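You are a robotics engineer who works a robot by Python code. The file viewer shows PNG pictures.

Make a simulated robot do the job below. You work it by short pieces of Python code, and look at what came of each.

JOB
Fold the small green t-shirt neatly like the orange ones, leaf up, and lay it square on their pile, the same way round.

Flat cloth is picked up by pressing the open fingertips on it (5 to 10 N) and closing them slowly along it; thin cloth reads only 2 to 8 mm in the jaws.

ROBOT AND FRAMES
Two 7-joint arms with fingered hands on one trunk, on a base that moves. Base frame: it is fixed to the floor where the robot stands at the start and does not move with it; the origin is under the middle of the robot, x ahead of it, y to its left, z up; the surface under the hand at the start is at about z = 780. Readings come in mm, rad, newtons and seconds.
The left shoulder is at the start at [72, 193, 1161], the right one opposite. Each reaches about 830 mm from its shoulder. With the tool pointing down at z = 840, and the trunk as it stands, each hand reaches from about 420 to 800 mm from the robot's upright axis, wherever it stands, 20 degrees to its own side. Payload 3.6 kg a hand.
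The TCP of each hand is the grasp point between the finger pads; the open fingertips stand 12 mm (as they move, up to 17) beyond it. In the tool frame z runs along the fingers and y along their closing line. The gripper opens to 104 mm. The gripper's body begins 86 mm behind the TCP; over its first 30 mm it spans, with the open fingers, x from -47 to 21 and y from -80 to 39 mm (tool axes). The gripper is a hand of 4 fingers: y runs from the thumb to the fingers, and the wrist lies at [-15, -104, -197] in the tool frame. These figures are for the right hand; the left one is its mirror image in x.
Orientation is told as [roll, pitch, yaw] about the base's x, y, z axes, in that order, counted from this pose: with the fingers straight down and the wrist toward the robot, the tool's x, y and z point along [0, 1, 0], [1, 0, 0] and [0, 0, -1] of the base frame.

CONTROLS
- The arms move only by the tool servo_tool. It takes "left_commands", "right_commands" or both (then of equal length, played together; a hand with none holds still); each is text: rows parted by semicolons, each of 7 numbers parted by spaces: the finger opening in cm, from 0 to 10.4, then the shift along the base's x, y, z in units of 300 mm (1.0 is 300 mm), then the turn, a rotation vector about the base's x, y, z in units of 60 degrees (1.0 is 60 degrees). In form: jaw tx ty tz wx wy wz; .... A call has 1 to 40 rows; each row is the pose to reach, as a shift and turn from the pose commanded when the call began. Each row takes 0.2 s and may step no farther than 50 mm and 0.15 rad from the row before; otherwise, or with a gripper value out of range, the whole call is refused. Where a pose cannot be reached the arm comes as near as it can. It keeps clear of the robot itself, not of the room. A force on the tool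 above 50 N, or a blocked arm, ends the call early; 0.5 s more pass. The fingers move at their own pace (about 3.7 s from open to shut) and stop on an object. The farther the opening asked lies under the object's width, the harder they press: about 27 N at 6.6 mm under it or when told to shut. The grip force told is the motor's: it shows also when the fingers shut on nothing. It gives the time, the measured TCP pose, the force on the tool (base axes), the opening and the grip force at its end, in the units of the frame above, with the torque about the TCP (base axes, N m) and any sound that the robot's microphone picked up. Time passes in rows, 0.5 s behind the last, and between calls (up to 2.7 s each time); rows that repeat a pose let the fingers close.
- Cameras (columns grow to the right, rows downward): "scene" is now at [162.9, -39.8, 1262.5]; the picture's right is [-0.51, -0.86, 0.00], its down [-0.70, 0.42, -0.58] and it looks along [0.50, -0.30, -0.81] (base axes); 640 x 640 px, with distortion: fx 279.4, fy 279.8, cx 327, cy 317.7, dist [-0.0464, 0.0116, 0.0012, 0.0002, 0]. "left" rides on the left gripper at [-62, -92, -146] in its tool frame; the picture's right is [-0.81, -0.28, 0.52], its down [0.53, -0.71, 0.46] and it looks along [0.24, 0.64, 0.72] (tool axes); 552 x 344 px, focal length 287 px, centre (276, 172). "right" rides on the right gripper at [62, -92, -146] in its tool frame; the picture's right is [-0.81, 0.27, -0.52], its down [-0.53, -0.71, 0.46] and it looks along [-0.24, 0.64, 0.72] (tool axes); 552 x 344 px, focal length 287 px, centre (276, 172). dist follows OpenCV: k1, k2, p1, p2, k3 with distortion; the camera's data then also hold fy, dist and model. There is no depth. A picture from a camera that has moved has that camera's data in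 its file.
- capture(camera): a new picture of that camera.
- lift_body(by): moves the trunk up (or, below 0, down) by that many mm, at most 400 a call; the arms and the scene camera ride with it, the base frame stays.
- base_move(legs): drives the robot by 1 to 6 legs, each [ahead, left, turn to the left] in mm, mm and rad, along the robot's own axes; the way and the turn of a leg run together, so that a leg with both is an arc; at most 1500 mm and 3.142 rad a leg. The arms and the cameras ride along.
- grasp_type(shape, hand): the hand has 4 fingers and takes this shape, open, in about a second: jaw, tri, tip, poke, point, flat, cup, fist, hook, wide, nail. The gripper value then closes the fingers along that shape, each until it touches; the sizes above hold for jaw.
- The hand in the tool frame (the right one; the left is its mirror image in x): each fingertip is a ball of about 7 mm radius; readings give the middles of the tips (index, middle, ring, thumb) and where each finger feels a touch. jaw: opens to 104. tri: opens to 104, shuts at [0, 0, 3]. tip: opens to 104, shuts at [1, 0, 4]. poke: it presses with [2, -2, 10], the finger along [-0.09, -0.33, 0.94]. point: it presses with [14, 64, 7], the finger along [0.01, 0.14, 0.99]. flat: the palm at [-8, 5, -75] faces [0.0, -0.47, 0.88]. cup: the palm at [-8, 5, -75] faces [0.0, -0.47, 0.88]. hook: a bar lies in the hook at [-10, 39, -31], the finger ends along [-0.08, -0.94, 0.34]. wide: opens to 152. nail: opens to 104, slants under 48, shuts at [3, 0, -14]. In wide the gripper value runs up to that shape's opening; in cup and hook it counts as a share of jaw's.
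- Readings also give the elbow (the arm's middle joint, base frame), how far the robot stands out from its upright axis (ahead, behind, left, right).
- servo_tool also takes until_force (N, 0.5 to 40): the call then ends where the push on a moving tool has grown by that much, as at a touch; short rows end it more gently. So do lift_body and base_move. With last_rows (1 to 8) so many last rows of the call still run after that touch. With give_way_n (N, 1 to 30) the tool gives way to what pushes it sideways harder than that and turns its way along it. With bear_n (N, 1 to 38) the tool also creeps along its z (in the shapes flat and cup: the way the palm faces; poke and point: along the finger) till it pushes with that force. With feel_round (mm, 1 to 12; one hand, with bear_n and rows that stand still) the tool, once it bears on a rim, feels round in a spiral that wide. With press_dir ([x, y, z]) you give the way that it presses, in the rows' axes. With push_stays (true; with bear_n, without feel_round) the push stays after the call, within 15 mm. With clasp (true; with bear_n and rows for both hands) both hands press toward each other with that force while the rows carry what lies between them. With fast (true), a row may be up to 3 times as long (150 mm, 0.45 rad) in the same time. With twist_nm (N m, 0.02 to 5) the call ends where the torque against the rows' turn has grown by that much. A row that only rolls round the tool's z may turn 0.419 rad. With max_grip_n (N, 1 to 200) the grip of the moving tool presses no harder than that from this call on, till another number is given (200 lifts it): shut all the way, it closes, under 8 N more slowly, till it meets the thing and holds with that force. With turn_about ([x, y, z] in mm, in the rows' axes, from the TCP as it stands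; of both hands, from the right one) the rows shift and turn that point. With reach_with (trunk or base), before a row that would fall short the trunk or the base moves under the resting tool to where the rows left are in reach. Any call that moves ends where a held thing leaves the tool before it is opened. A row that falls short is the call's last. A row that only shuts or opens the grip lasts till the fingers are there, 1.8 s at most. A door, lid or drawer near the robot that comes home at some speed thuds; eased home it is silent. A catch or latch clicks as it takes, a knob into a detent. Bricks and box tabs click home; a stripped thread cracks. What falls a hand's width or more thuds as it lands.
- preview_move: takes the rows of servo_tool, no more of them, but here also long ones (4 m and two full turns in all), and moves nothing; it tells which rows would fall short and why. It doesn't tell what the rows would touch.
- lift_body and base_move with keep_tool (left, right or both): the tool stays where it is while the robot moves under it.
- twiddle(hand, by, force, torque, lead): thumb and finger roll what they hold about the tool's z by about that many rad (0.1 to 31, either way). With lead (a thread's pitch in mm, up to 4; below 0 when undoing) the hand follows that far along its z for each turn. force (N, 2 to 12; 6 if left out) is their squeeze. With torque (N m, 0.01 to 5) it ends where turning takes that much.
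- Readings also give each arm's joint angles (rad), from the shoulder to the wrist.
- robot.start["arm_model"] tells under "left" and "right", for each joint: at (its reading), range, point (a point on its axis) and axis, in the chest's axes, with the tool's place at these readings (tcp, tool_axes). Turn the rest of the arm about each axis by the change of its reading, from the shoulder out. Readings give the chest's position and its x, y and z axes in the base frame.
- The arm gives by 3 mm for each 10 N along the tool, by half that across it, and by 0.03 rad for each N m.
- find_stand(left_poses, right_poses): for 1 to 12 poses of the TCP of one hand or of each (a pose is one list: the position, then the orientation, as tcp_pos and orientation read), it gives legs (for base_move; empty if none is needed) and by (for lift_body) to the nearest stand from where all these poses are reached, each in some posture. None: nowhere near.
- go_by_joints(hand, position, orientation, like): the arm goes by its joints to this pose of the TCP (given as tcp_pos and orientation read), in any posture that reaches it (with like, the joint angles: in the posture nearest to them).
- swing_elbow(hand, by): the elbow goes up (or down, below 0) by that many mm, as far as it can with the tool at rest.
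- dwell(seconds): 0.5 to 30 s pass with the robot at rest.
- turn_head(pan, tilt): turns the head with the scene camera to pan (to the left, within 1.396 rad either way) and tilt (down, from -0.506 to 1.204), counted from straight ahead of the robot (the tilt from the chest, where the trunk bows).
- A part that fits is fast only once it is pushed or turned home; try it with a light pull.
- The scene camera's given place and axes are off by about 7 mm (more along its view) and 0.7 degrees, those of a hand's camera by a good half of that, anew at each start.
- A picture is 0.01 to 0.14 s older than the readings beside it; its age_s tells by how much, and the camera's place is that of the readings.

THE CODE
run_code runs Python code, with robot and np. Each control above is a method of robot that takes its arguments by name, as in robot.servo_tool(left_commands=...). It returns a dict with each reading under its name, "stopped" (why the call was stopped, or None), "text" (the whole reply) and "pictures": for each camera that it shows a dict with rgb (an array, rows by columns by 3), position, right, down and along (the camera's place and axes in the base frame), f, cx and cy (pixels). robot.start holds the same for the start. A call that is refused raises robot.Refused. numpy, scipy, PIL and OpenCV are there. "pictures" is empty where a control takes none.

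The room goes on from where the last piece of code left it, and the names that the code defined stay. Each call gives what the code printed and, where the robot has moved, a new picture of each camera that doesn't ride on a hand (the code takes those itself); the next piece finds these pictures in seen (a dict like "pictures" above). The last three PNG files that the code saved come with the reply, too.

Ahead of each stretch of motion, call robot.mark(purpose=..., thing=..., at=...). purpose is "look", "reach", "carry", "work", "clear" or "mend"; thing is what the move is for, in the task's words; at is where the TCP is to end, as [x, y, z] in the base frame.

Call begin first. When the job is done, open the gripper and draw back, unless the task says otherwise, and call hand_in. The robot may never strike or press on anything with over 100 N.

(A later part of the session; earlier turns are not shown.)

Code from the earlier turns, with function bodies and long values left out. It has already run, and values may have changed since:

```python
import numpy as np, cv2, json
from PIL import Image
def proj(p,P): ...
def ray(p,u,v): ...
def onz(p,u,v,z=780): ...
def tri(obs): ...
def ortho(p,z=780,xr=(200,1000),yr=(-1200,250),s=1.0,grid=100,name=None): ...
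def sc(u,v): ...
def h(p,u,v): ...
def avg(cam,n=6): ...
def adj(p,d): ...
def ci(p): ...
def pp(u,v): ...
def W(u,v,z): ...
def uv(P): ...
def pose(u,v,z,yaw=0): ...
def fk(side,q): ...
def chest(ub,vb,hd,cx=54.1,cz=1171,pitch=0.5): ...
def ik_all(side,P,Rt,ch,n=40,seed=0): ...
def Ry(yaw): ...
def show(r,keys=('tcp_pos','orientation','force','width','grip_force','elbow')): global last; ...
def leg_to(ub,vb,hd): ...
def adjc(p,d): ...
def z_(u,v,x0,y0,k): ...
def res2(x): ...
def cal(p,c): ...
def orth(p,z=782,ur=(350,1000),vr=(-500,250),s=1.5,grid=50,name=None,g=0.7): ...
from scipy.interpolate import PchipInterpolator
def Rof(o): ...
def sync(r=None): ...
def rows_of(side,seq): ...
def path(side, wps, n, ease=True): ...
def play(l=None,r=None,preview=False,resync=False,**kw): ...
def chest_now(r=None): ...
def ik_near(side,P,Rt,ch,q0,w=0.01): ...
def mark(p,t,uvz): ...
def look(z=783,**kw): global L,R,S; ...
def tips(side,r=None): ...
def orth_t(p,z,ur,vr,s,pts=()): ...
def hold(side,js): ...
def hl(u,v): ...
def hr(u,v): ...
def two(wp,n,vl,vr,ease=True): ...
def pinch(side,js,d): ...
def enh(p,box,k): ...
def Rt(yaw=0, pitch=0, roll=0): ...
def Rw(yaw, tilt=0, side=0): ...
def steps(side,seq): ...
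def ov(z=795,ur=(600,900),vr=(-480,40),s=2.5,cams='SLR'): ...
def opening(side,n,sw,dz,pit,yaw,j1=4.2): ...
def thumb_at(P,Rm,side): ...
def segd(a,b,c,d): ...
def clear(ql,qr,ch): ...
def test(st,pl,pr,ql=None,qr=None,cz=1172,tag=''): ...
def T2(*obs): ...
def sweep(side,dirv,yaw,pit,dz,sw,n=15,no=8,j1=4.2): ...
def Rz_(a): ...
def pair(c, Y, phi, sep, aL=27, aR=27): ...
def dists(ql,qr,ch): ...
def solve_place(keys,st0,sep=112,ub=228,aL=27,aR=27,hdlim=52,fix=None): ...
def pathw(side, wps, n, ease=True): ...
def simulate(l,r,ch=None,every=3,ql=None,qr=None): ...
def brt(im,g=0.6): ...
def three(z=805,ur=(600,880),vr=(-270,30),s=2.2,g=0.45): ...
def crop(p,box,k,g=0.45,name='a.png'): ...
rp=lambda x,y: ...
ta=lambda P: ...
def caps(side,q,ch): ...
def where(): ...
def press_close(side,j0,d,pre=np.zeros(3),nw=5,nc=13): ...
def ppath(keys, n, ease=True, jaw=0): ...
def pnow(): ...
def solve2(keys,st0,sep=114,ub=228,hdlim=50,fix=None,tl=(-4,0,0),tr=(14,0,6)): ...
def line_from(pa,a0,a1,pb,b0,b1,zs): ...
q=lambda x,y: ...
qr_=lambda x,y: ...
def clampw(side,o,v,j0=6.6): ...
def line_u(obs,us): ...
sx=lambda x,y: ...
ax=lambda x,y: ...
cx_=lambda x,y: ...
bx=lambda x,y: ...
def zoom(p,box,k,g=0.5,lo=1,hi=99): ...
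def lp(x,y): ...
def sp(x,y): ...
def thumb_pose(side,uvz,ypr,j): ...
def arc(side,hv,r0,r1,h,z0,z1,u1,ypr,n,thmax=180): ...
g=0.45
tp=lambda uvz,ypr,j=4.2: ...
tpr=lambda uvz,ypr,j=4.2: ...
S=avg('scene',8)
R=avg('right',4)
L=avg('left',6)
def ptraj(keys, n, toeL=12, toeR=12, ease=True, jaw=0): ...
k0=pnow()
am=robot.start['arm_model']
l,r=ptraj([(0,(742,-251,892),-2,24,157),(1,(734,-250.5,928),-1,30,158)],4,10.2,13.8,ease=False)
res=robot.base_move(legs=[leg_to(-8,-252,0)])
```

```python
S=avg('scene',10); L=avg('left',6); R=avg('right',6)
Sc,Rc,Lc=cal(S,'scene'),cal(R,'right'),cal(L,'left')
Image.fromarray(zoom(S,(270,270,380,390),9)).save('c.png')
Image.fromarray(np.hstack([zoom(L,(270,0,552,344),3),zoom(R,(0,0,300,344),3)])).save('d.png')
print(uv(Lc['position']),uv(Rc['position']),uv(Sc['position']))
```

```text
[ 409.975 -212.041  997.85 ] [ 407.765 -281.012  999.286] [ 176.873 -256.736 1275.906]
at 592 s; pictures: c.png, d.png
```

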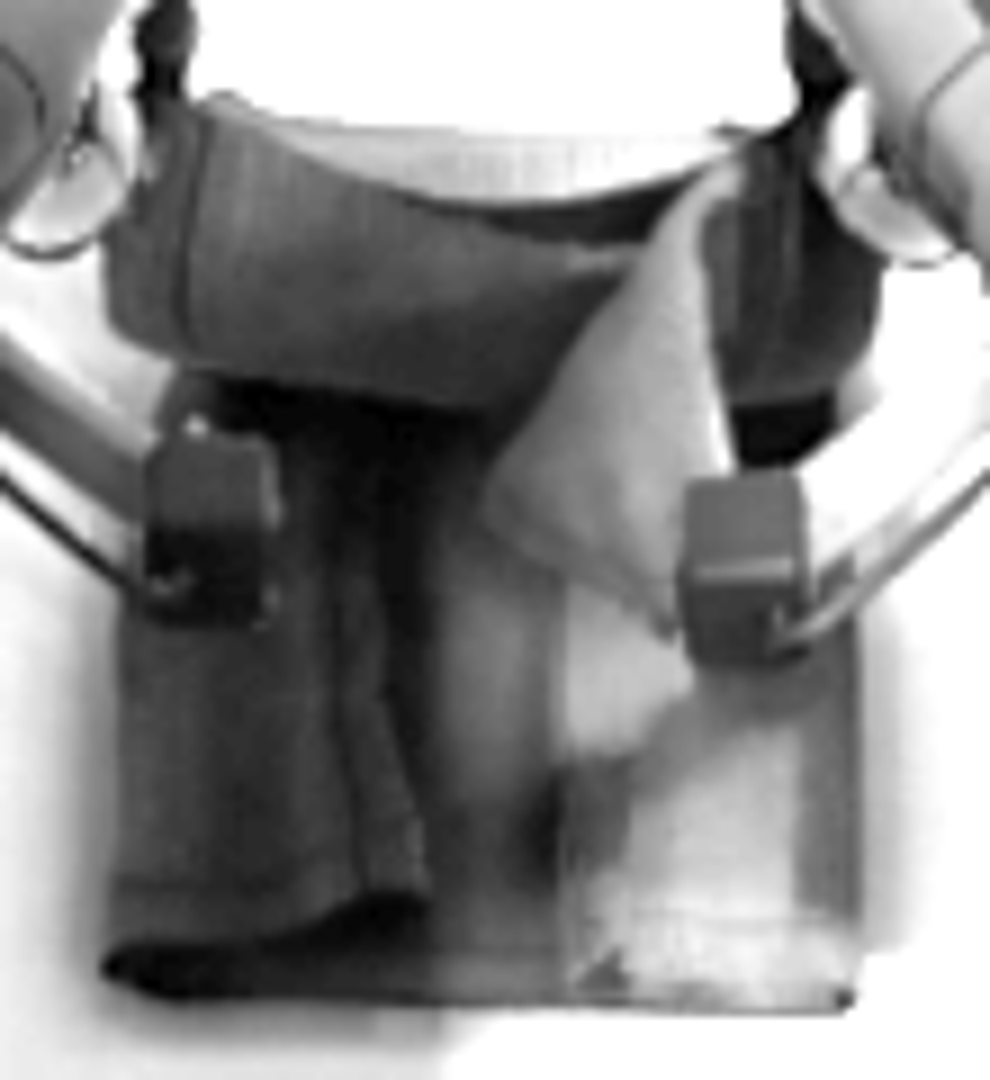

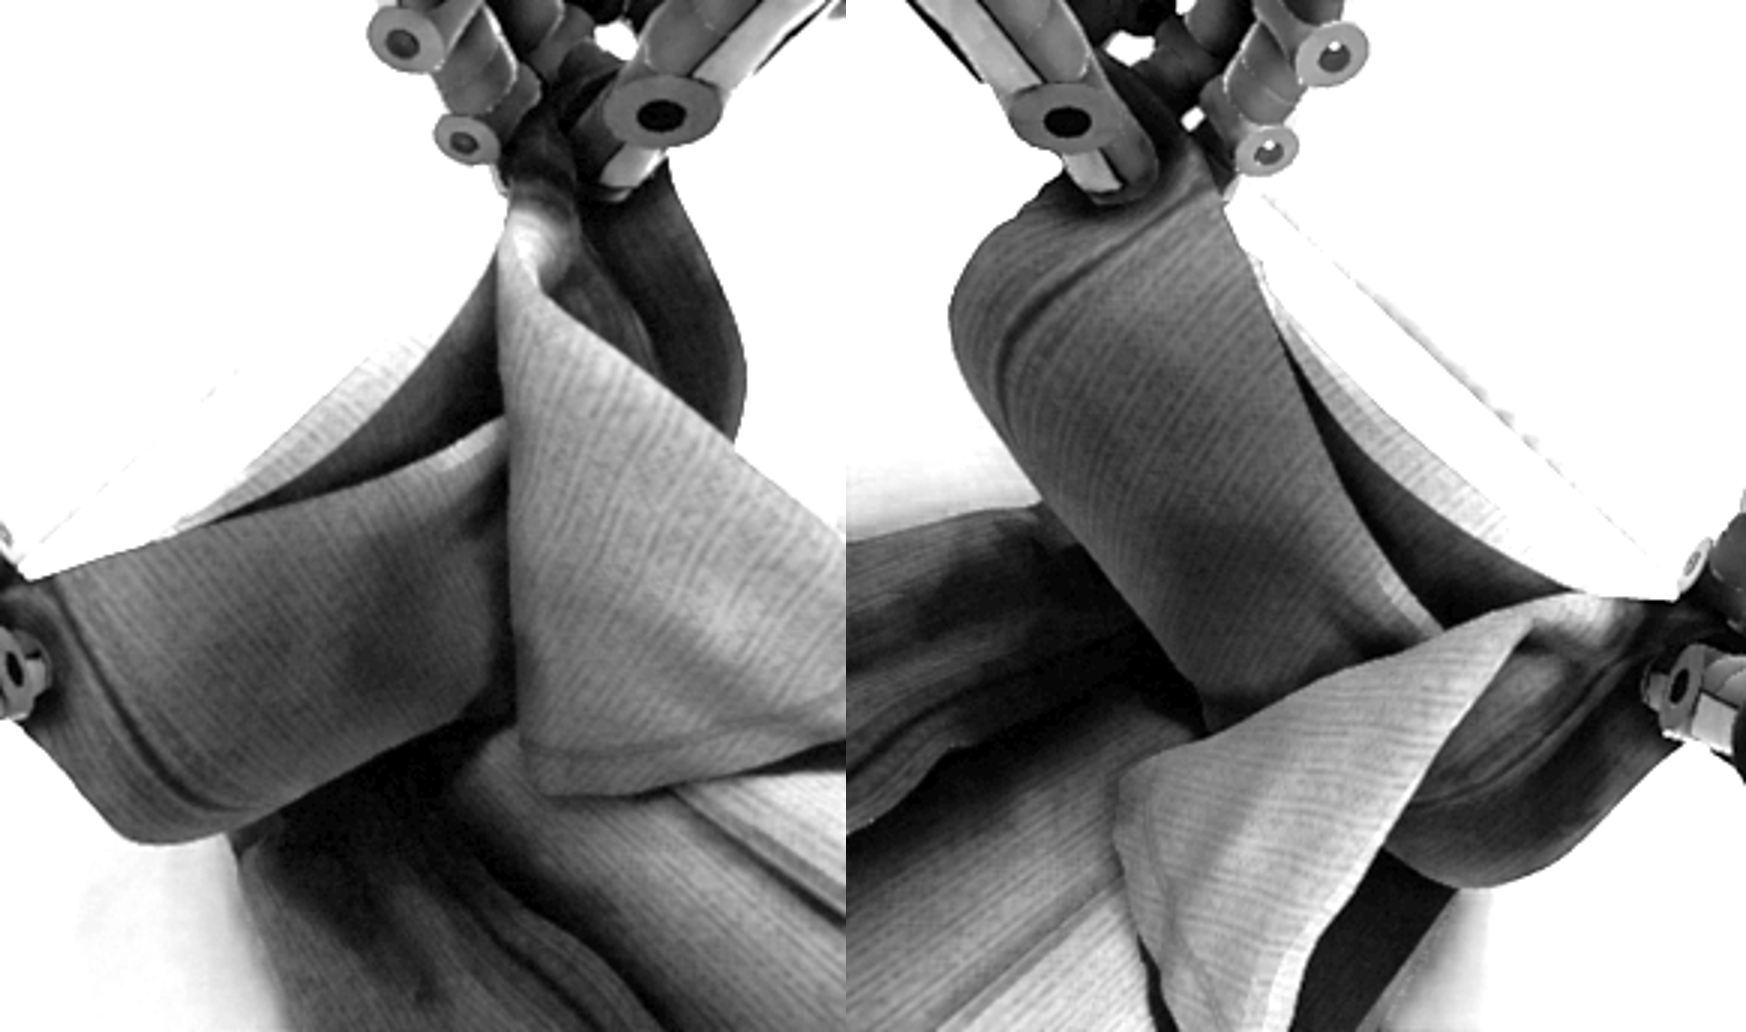

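```python
print('fold end',T2((Lc,270+535/3,780/3),(Rc,(1118-846)/3,785/3),(Sc,270+485/9-.5,270+515/9-.5)))
print('tip',T2((Rc,(1240-846)/3,1100/3),(Sc,270+675/9-.5,270+635/9-.5)))
print('kink',T2((Lc,270+540/3,288/3),(Rc,(1530-846)/3,620/3)))
print('left seam belly',T2((Lc,270+190/3,805/3),(Rc,(1000-846)/3,370/3)))
print(pnow())
```

```text
fold end (array([ 585.1, -244.7,  791.6]), array([3. , 3.2, 0.3]))
tip (array([ 434.2, -284.7,  948.5]), array([7., 7.]))
kink (array([ 551.7, -289.7,  922. ]), array([0.1, 0.1]))
left seam belly (array([ 559.8, -180.3,  878.5]), array([0.8, 0.8]))
(0, (np.float64(569.751306204804), np.float64(-246.44322181370623), np.float64(923.5)), np.float64(-1.2104268227173804), 157.33597808511567, (np.float64(-11.4), np.float64(29.2), np.float64(5.6)), (np.float64(16.2), np.float64(28.8), np.float64(-7.5)))
at 592 s; pictures: none, as the robot has not moved
```

```python
a=(Lc,270+540/3,790/3); b=(Rc,(1115-846)/3,800/3); c=(Sc,270+485/9-.5,270+515/9-.5)
print(T2(a,b),T2(a,c),T2(b,c))
Image.fromarray(np.vstack([np.hstack([orth(p,z,(460,660),(-360,-160),2.4,grid=20,g=0.45) for p in(Sc,Lc,Rc)]) for z in(820,850,880)])).save('a.png')
```

```text
(array([ 591.3, -245.5,  779.9]), array([3.5, 3.5])) (array([ 589. , -244.3,  787.6]), array([0.2, 0.2])) (array([ 594.6, -244.6,  775.5]), array([3.3, 3.3]))
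at 592 s; pictures: a.png
```

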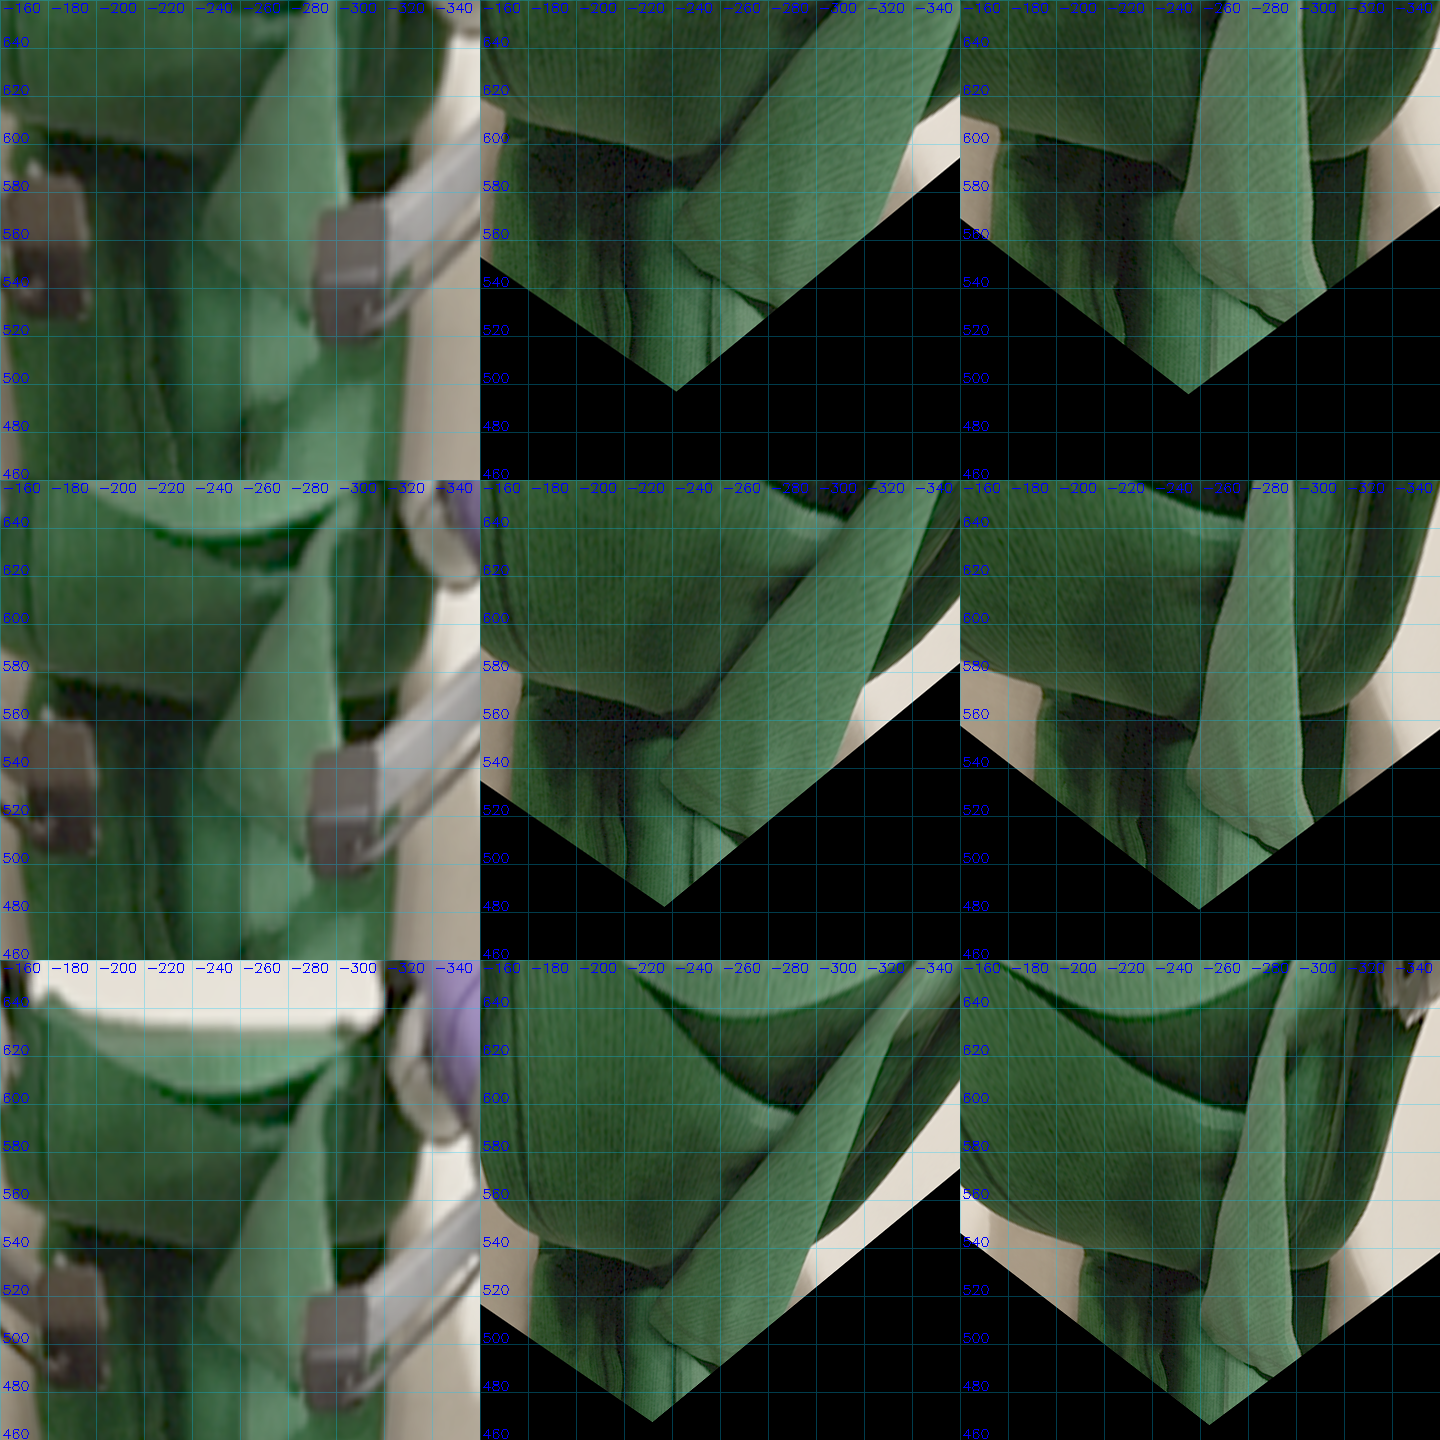

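```python
k0=pnow()
l,r=ptraj([(0,k0[1],k0[2],30,157.5),(0.6,(632,-247,936),-1,30,158),(1,(640,-247,905),-1,32,158)],10,10.2,13.8)
print(steps('left',l),steps('right',r)); simulate(l,r,every=4)
mark('mend','right sleeve of the green t-shirt',(640,-168,905))
play(l,r); look(); Sc,Rc,Lc=cal(S,'scene'),cal(R,'right'),cal(L,'left')
Image.fromarray(np.hstack([orth(p,810,(440,720),(-370,-130),2.6,grid=20,g=0.45) for p in(Sc,Lc,Rc)])).save('a.png')
Image.fromarray(np.hstack([brt(L['rgb'],g),brt(R['rgb'],g)])).resize((1932,602),Image.BICUBIC).save('h.png')
```

```text
(np.float64(13.664854171071832), 0.010517158595641486) (np.float64(13.795848609638117), 0.010693867718407732)
0 0.0 [ 2.   0.7 -1.9  2.1  0.1 -1.1  1.6] 0.0 [ 1.6  0.7 -1.4  2.1  0.1 -1.2  1.2] arm-arm 40 cam/cam vl 185 vr -686 umax 634 zmin 978
4 0.0 [ 2.   0.7 -1.9  1.9  0.2 -1.   1.6] 0.0 [ 1.6  0.7 -1.4  1.9  0.1 -1.1  1.2] arm-arm 40 cam/cam vl 170 vr -672 umax 682 zmin 987
8 0.0 [ 2.   0.7 -1.9  1.8  0.1 -1.   1.6] 0.0 [ 1.6  0.6 -1.4  1.8  0.  -1.   1.2] arm-arm 40 cam/cam vl 162 vr -666 umax 694 zmin 960
9 0.0 [ 1.9  0.7 -1.9  1.8  0.  -1.   1.7] 0.0 [ 1.6  0.6 -1.4  1.8  0.  -1.   1.2] arm-arm 40 cam/cam vl 161 vr -665 umax 694 zmin 951
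t 593.9 stopped None
left uvz [ 641.6 -168.5  904.4] ori [0.11, -0.546, -0.47] F [-1.2, -0.7, -0.4] w 6.1 g 26.9 elb [ 323.  107. 1119.] q [1.932, 0.653, -1.859, 1.784, 0.04, -0.974, 1.632]
right uvz [ 638.5 -325.4  904.8] ori [-0.143, -0.538, 0.019] F [0.6, 1.5, -0.2] w 4.6 g 26.9 elb [ 302. -609. 1041.] q [1.573, 0.639, -1.386, 1.789, 0.021, -1.018, 1.23]
robot x, y, heading [-70.9, -245.0, -0.234]; stands out [680.0, 260.0, 430.0, 420.0]; chest position [-17.3, -257.9, 1173.0];
at 594 s; pictures: scene, s.png, a.png, h.png
```

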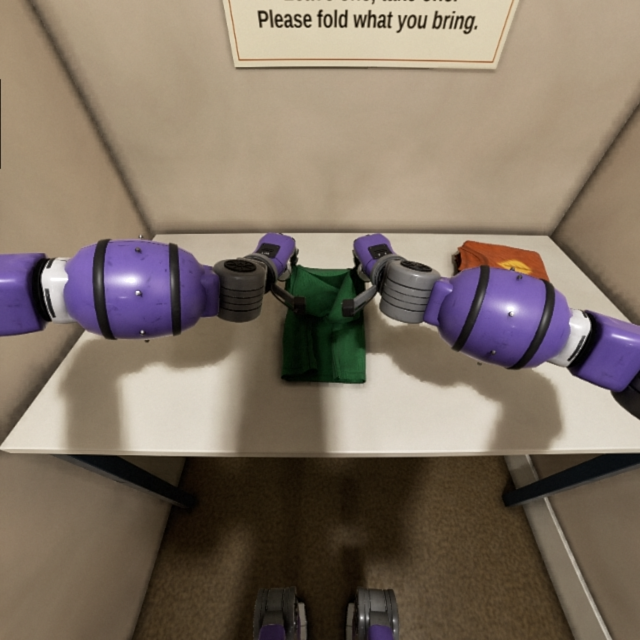

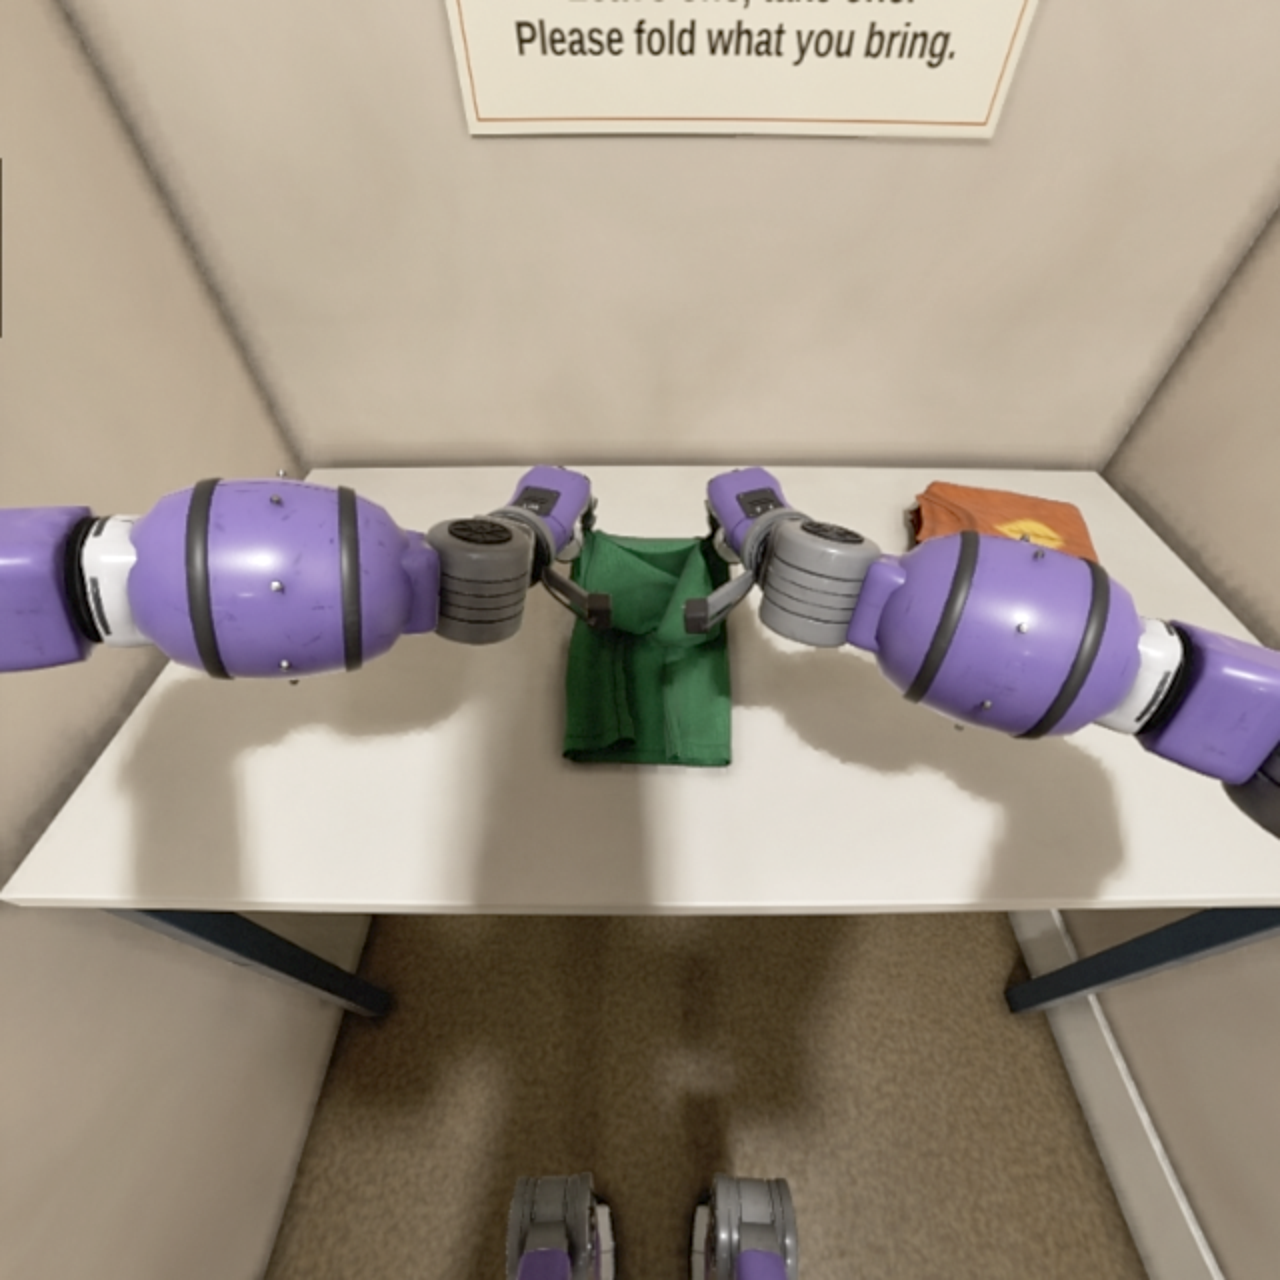

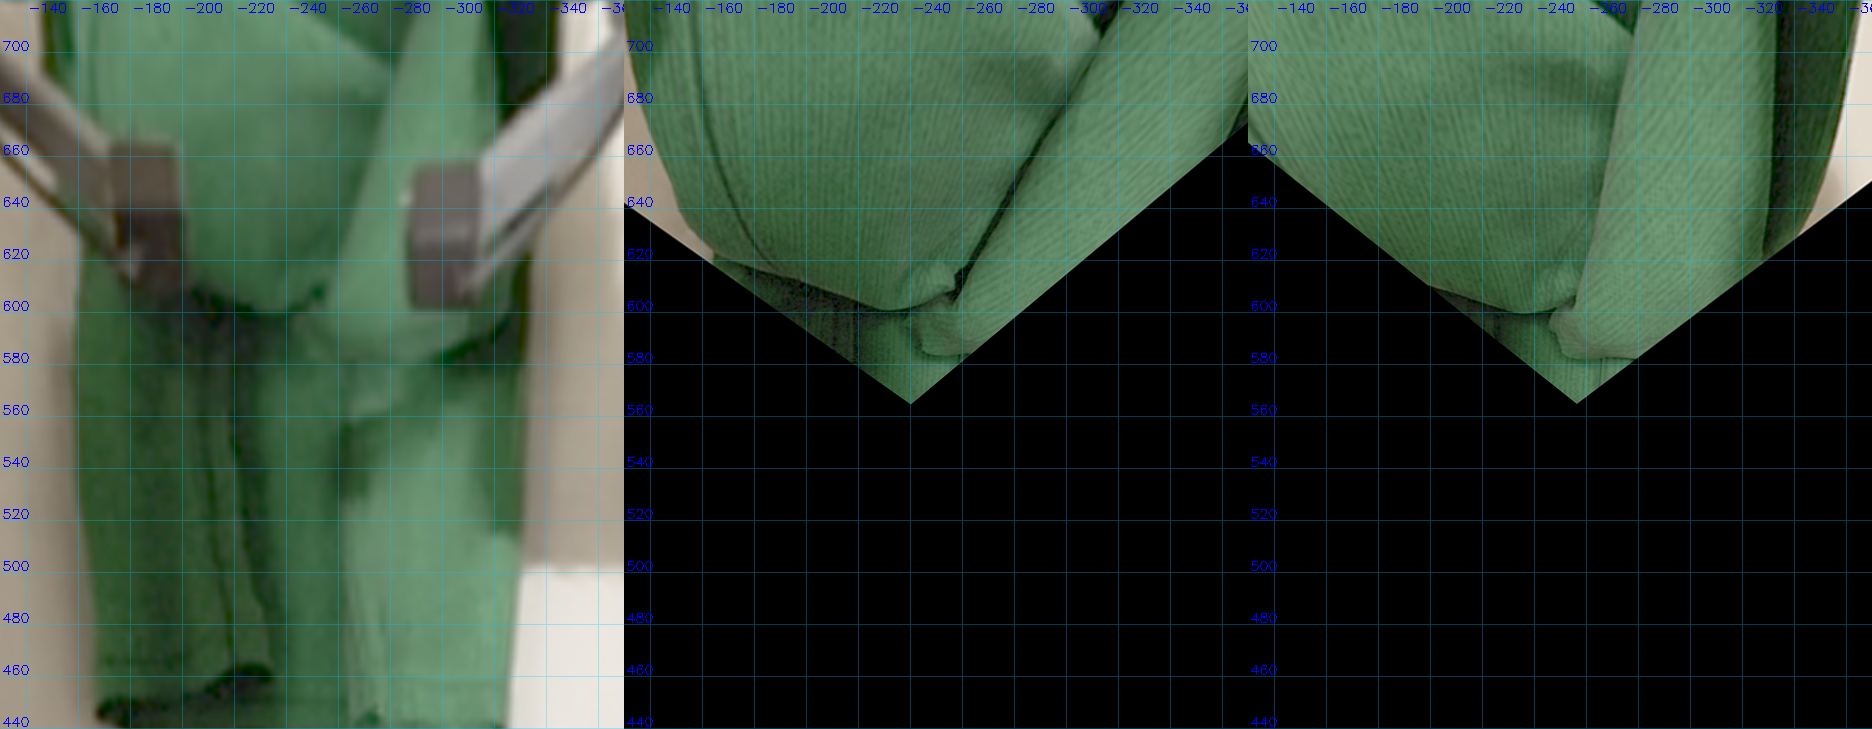

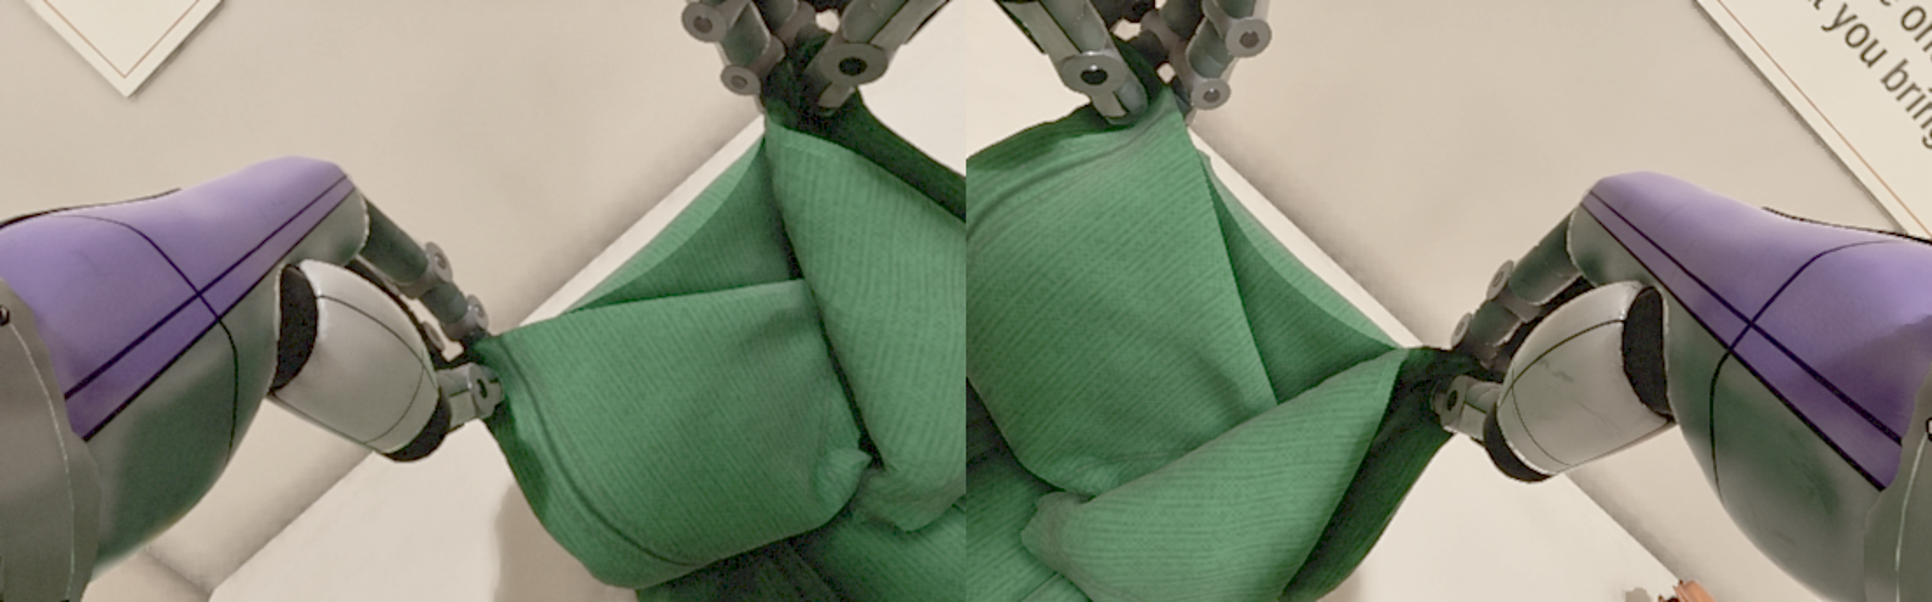

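```python
l,r=ptraj([(0,(640,-247,905),-1,32,158),(0.35,(582,-247,901),0,37,158),(0.7,(528,-246.5,868),1,44,158),(1,(500,-246.5,823),1.5,50,158)],16,10.2,13.8)
print(steps('left',l),steps('right',r)); simulate(l,r,every=5)
mark('work','shoulders of the green t-shirt',(498,-167,823))
play(l,r); look(); Sc,Rc,Lc=cal(S,'scene'),cal(R,'right'),cal(L,'left')
orth(Sc,805,(380,740),(-430,-70),3,g=0.45,name='o.png')
Image.fromarray(np.hstack([brt(L['rgb'],g),brt(R['rgb'],g)])).resize((1932,602),Image.BICUBIC).save('h.png')
```

```text
(np.float64(15.412755948372649), 0.02871309467616085) (np.float64(14.881077286220298), 0.028713094676160848)
0 0.0 [ 1.9  0.7 -1.9  1.8  0.  -1.   1.6] 0.0 [ 1.6  0.7 -1.4  1.8 -0.  -1.   1.2] arm-arm 40 cam/cam vl 165 vr -667 umax 688 zmin 950
5 0.0 [ 1.9  0.7 -1.9  2.  -0.2 -1.2  1.7] 0.0 [ 1.5  0.7 -1.4  2.  -0.2 -1.1  1.3] arm-arm 40 cam/cam vl 180 vr -686 umax 634 zmin 935
10 0.0 [ 1.7  0.7 -2.   2.1 -0.5 -1.4  1.8] 0.0 [ 1.3  0.8 -1.5  2.1 -0.6 -1.2  1.5] arm-arm 40 cam/cam vl 179 vr -696 umax 576 zmin 879
15 0.0 [ 1.5  0.7 -2.1  2.  -0.8 -1.5  1.9] 0.0 [ 1.2  0.7 -1.6  2.  -0.9 -1.2  1.6] arm-arm 40 cam/cam vl 165 vr -691 umax 550 zmin 818
t 598.1 stopped None
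left uvz [ 497.9 -167.7  822.3] ori [0.206, -0.852, -0.492] F [-1.2, -1.5, -0.4] w 6.1 g 26.9 elb [ 282.  110. 1020.] q [1.543, 0.66, -2.058, 2.004, -0.75, -1.539, 1.899]
right uvz [ 502.3 -325.5  822.4] ori [-0.281, -0.836, 0.15] F [0.1, 1.7, -0.4] w 4.6 g 27.1 elb [ 216. -635.  965.] q [1.148, 0.738, -1.555, 1.995, -0.908, -1.194, 1.614]
robot x, y, heading [-70.9, -245.0, -0.234]; stands out [530.0, 260.0, 440.0, 440.0]; chest position [-17.3, -257.9, 1173.2];
at 598 s; pictures: scene, s.png, o.png, h.png
```

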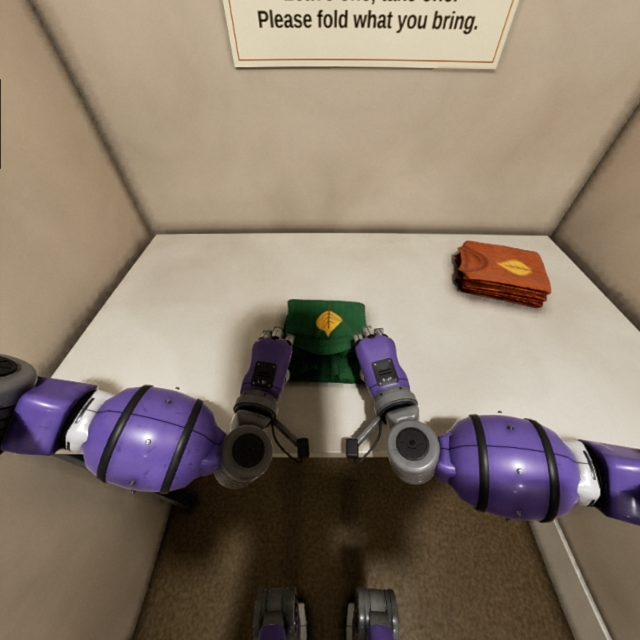

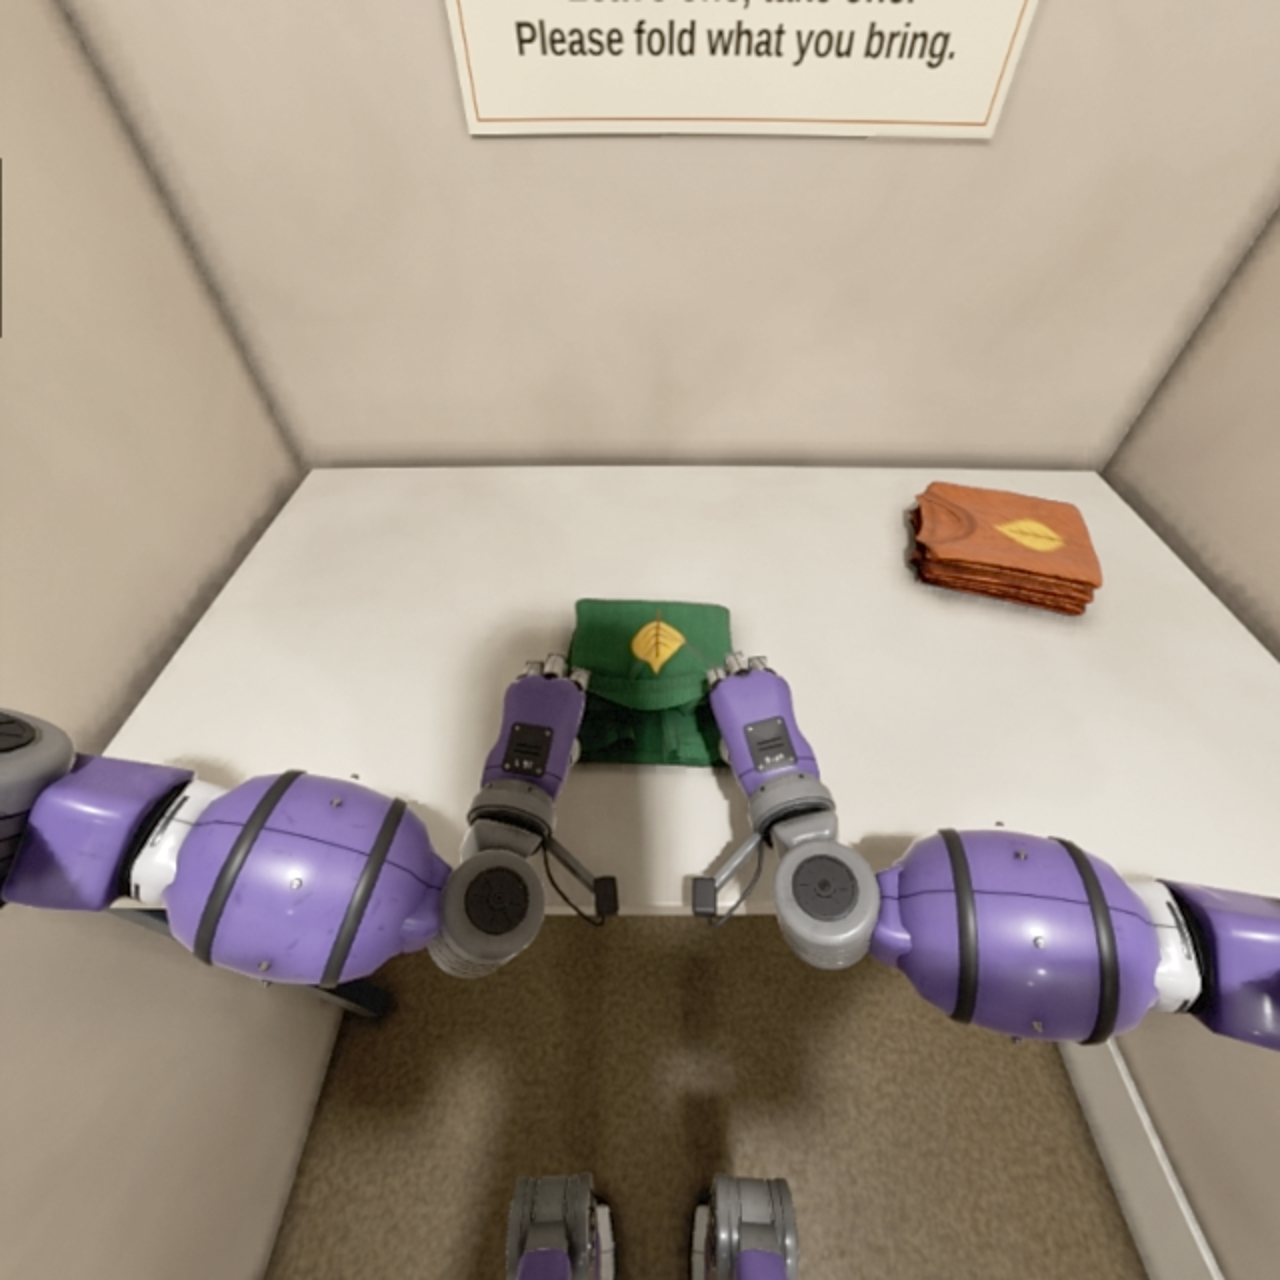

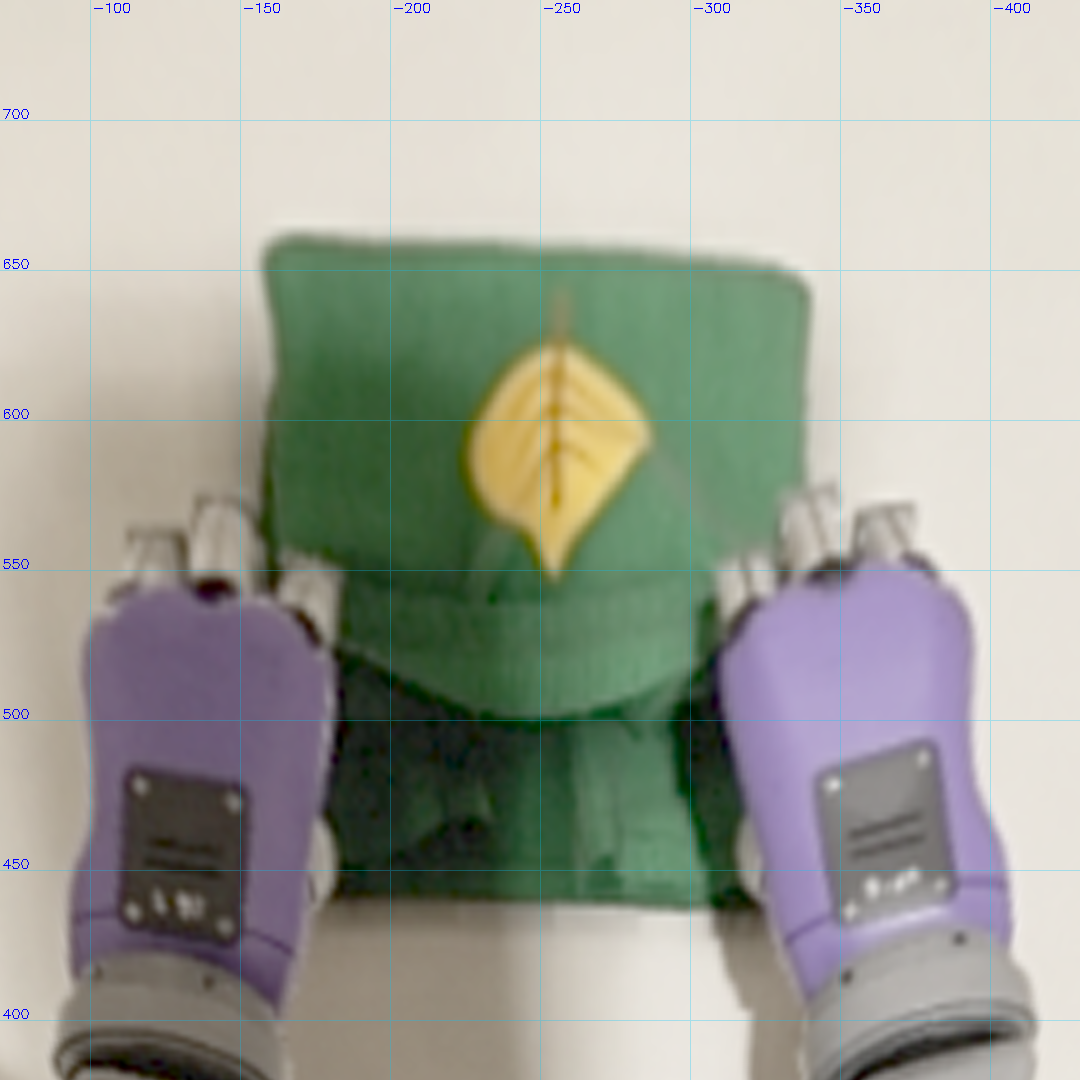

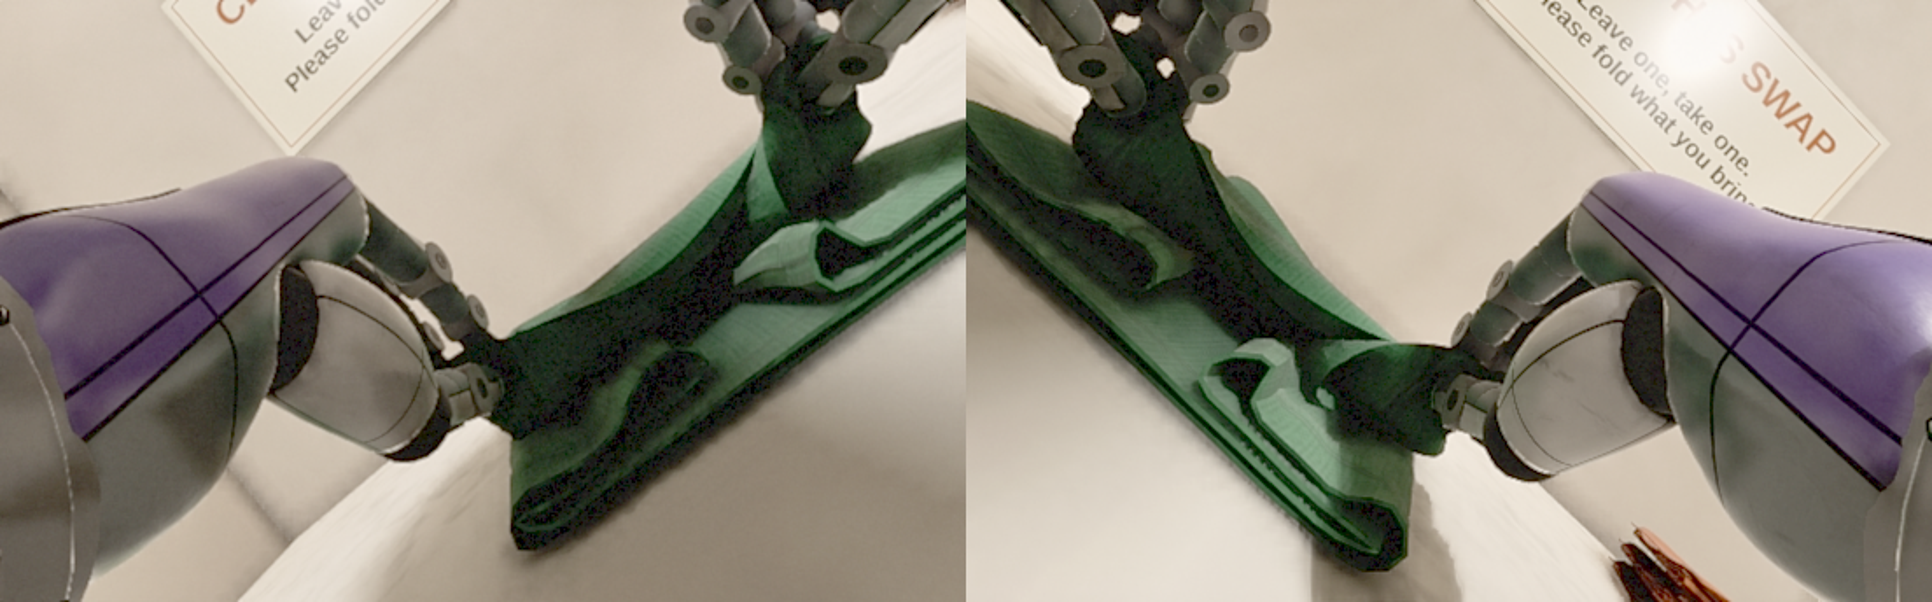

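```python
def ptraj2(keys,n,toeL=10.2,toeR=13.8,ease=True):
    X=np.array([np.r_[k[1],k[2],k[3],k[4],k[5]] for k in keys],float); f=PchipInterpolator([k[0] for k in keys],X); s=np.arange(1,n+1)/n
    if ease: s=0.5*s+0.5*(3*s**2-2*s**3)
    l=[];r=[]
    for x in f(s):
        a,b=pair(tuple(x[:3]),x[3],x[4],x[5],toeL,toeR); j=float(np.clip(x[6],0,10.4)); l.append((W(*a[0]),a[1],j)); r.append((W(*b[0]),b[1],j))
    return l,r
l,r=ptraj2([(0,(500,-246.5,823),1.5,50,158,0),(0.1,(497.5,-246.5,821),2.3,50,158,0),(0.42,(498,-246.5,832),2,46,158,3.0),(0.6,(488,-246.5,846),1,34,156,4.2),(0.82,(505,-246.5,868),-1,14,152,5.2),(1,(530,-246.5,866),-1.8,2,148,5.6)],22,ease=False)
print(steps('left',l),steps('right',r)); simulate(l,r,every=4)
mark('clear','shoulders of the green t-shirt',uv(l[-1][0]))
play(l,r); look(); Sc,Rc,Lc=cal(S,'scene'),cal(R,'right'),cal(L,'left')
Image.fromarray(np.hstack([orth(p,812,(410,690),(-370,-130),2.6,grid=20,g=0.45) for p in(Sc,Lc,Rc)])).save('a.png')
Image.fromarray(np.hstack([brt(L['rgb'],g),brt(R['rgb'],g)])).resize((1932,602),Image.BICUBIC).save('h.png')
```

```text
(np.float64(7.618429941814774), 0.07797692386843964) (np.float64(7.302237478991741), 0.07797692386843962)
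0 0.0 [ 1.5  0.7 -2.1  2.  -0.7 -1.6  1.9] 0.0 [ 1.1  0.7 -1.6  2.  -0.9 -1.2  1.6] arm-arm 40 cam/cam vl 163 vr -692 umax 549 zmin 817
4 0.0 [ 1.5  0.7 -2.1  2.  -0.7 -1.6  1.9] 0.0 [ 1.2  0.8 -1.6  2.  -0.9 -1.2  1.6] arm-arm 40 cam/cam vl 164 vr -693 umax 549 zmin 821
8 0.0 [ 1.6  0.7 -2.   2.1 -0.7 -1.5  1.9] 0.0 [ 1.2  0.8 -1.5  2.1 -0.8 -1.2  1.6] arm-arm 40 cam/cam vl 170 vr -697 umax 550 zmin 841
12 0.0 [ 1.7  0.7 -2.   2.2 -0.4 -1.4  1.8] 0.0 [ 1.3  0.8 -1.5  2.2 -0.4 -1.2  1.4] arm-arm 38 cam/cam vl 185 vr -702 umax 542 zmin 885
16 0.0 [ 1.9  0.8 -1.9  2.2  0.2 -1.2  1.6] 0.0 [ 1.4  0.8 -1.4  2.2  0.1 -1.3  1.2] arm-arm 35 cam/cam vl 193 vr -695 umax 556 zmin 943
20 0.0 [ 2.   0.7 -1.8  2.   0.6 -1.1  1.4] 0.0 [ 1.6  0.7 -1.3  2.   0.5 -1.3  1.1] arm-arm 31 cam/cam vl 180 vr -678 umax 582 zmin 967
21 0.0 [ 2.   0.7 -1.8  1.9  0.7 -1.1  1.3] 0.0 [ 1.6  0.7 -1.3  2.   0.6 -1.3  1.1] arm-arm 30 cam/cam vl 175 vr -673 umax 589 zmin 969
t 603.1 stopped None
left uvz [ 532.3 -172.6  866. ] ori [0.007, -0.033, -0.452] F [-0.8, -0.5, 0.2] w 54.8 g 0.1 elb [ 317.  120. 1140.] q [2.009, 0.703, -1.838, 1.948, 0.724, -1.052, 1.332]
right uvz [ 529.2 -320.9  866.1] ori [-0.009, -0.033, -0.033] F [0.2, 0.9, -0.1] w 54.5 g 0.0 elb [ 299. -618. 1047.] q [1.581, 0.668, -1.316, 1.951, 0.609, -1.307, 1.065]
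robot x, y, heading [-70.8, -245.0, -0.234]; stands out [610.0, 260.0, 440.0, 430.0]; chest position [-17.2, -258.1, 1172.4];
at 603 s; pictures: scene, s.png, a.png, h.png
```

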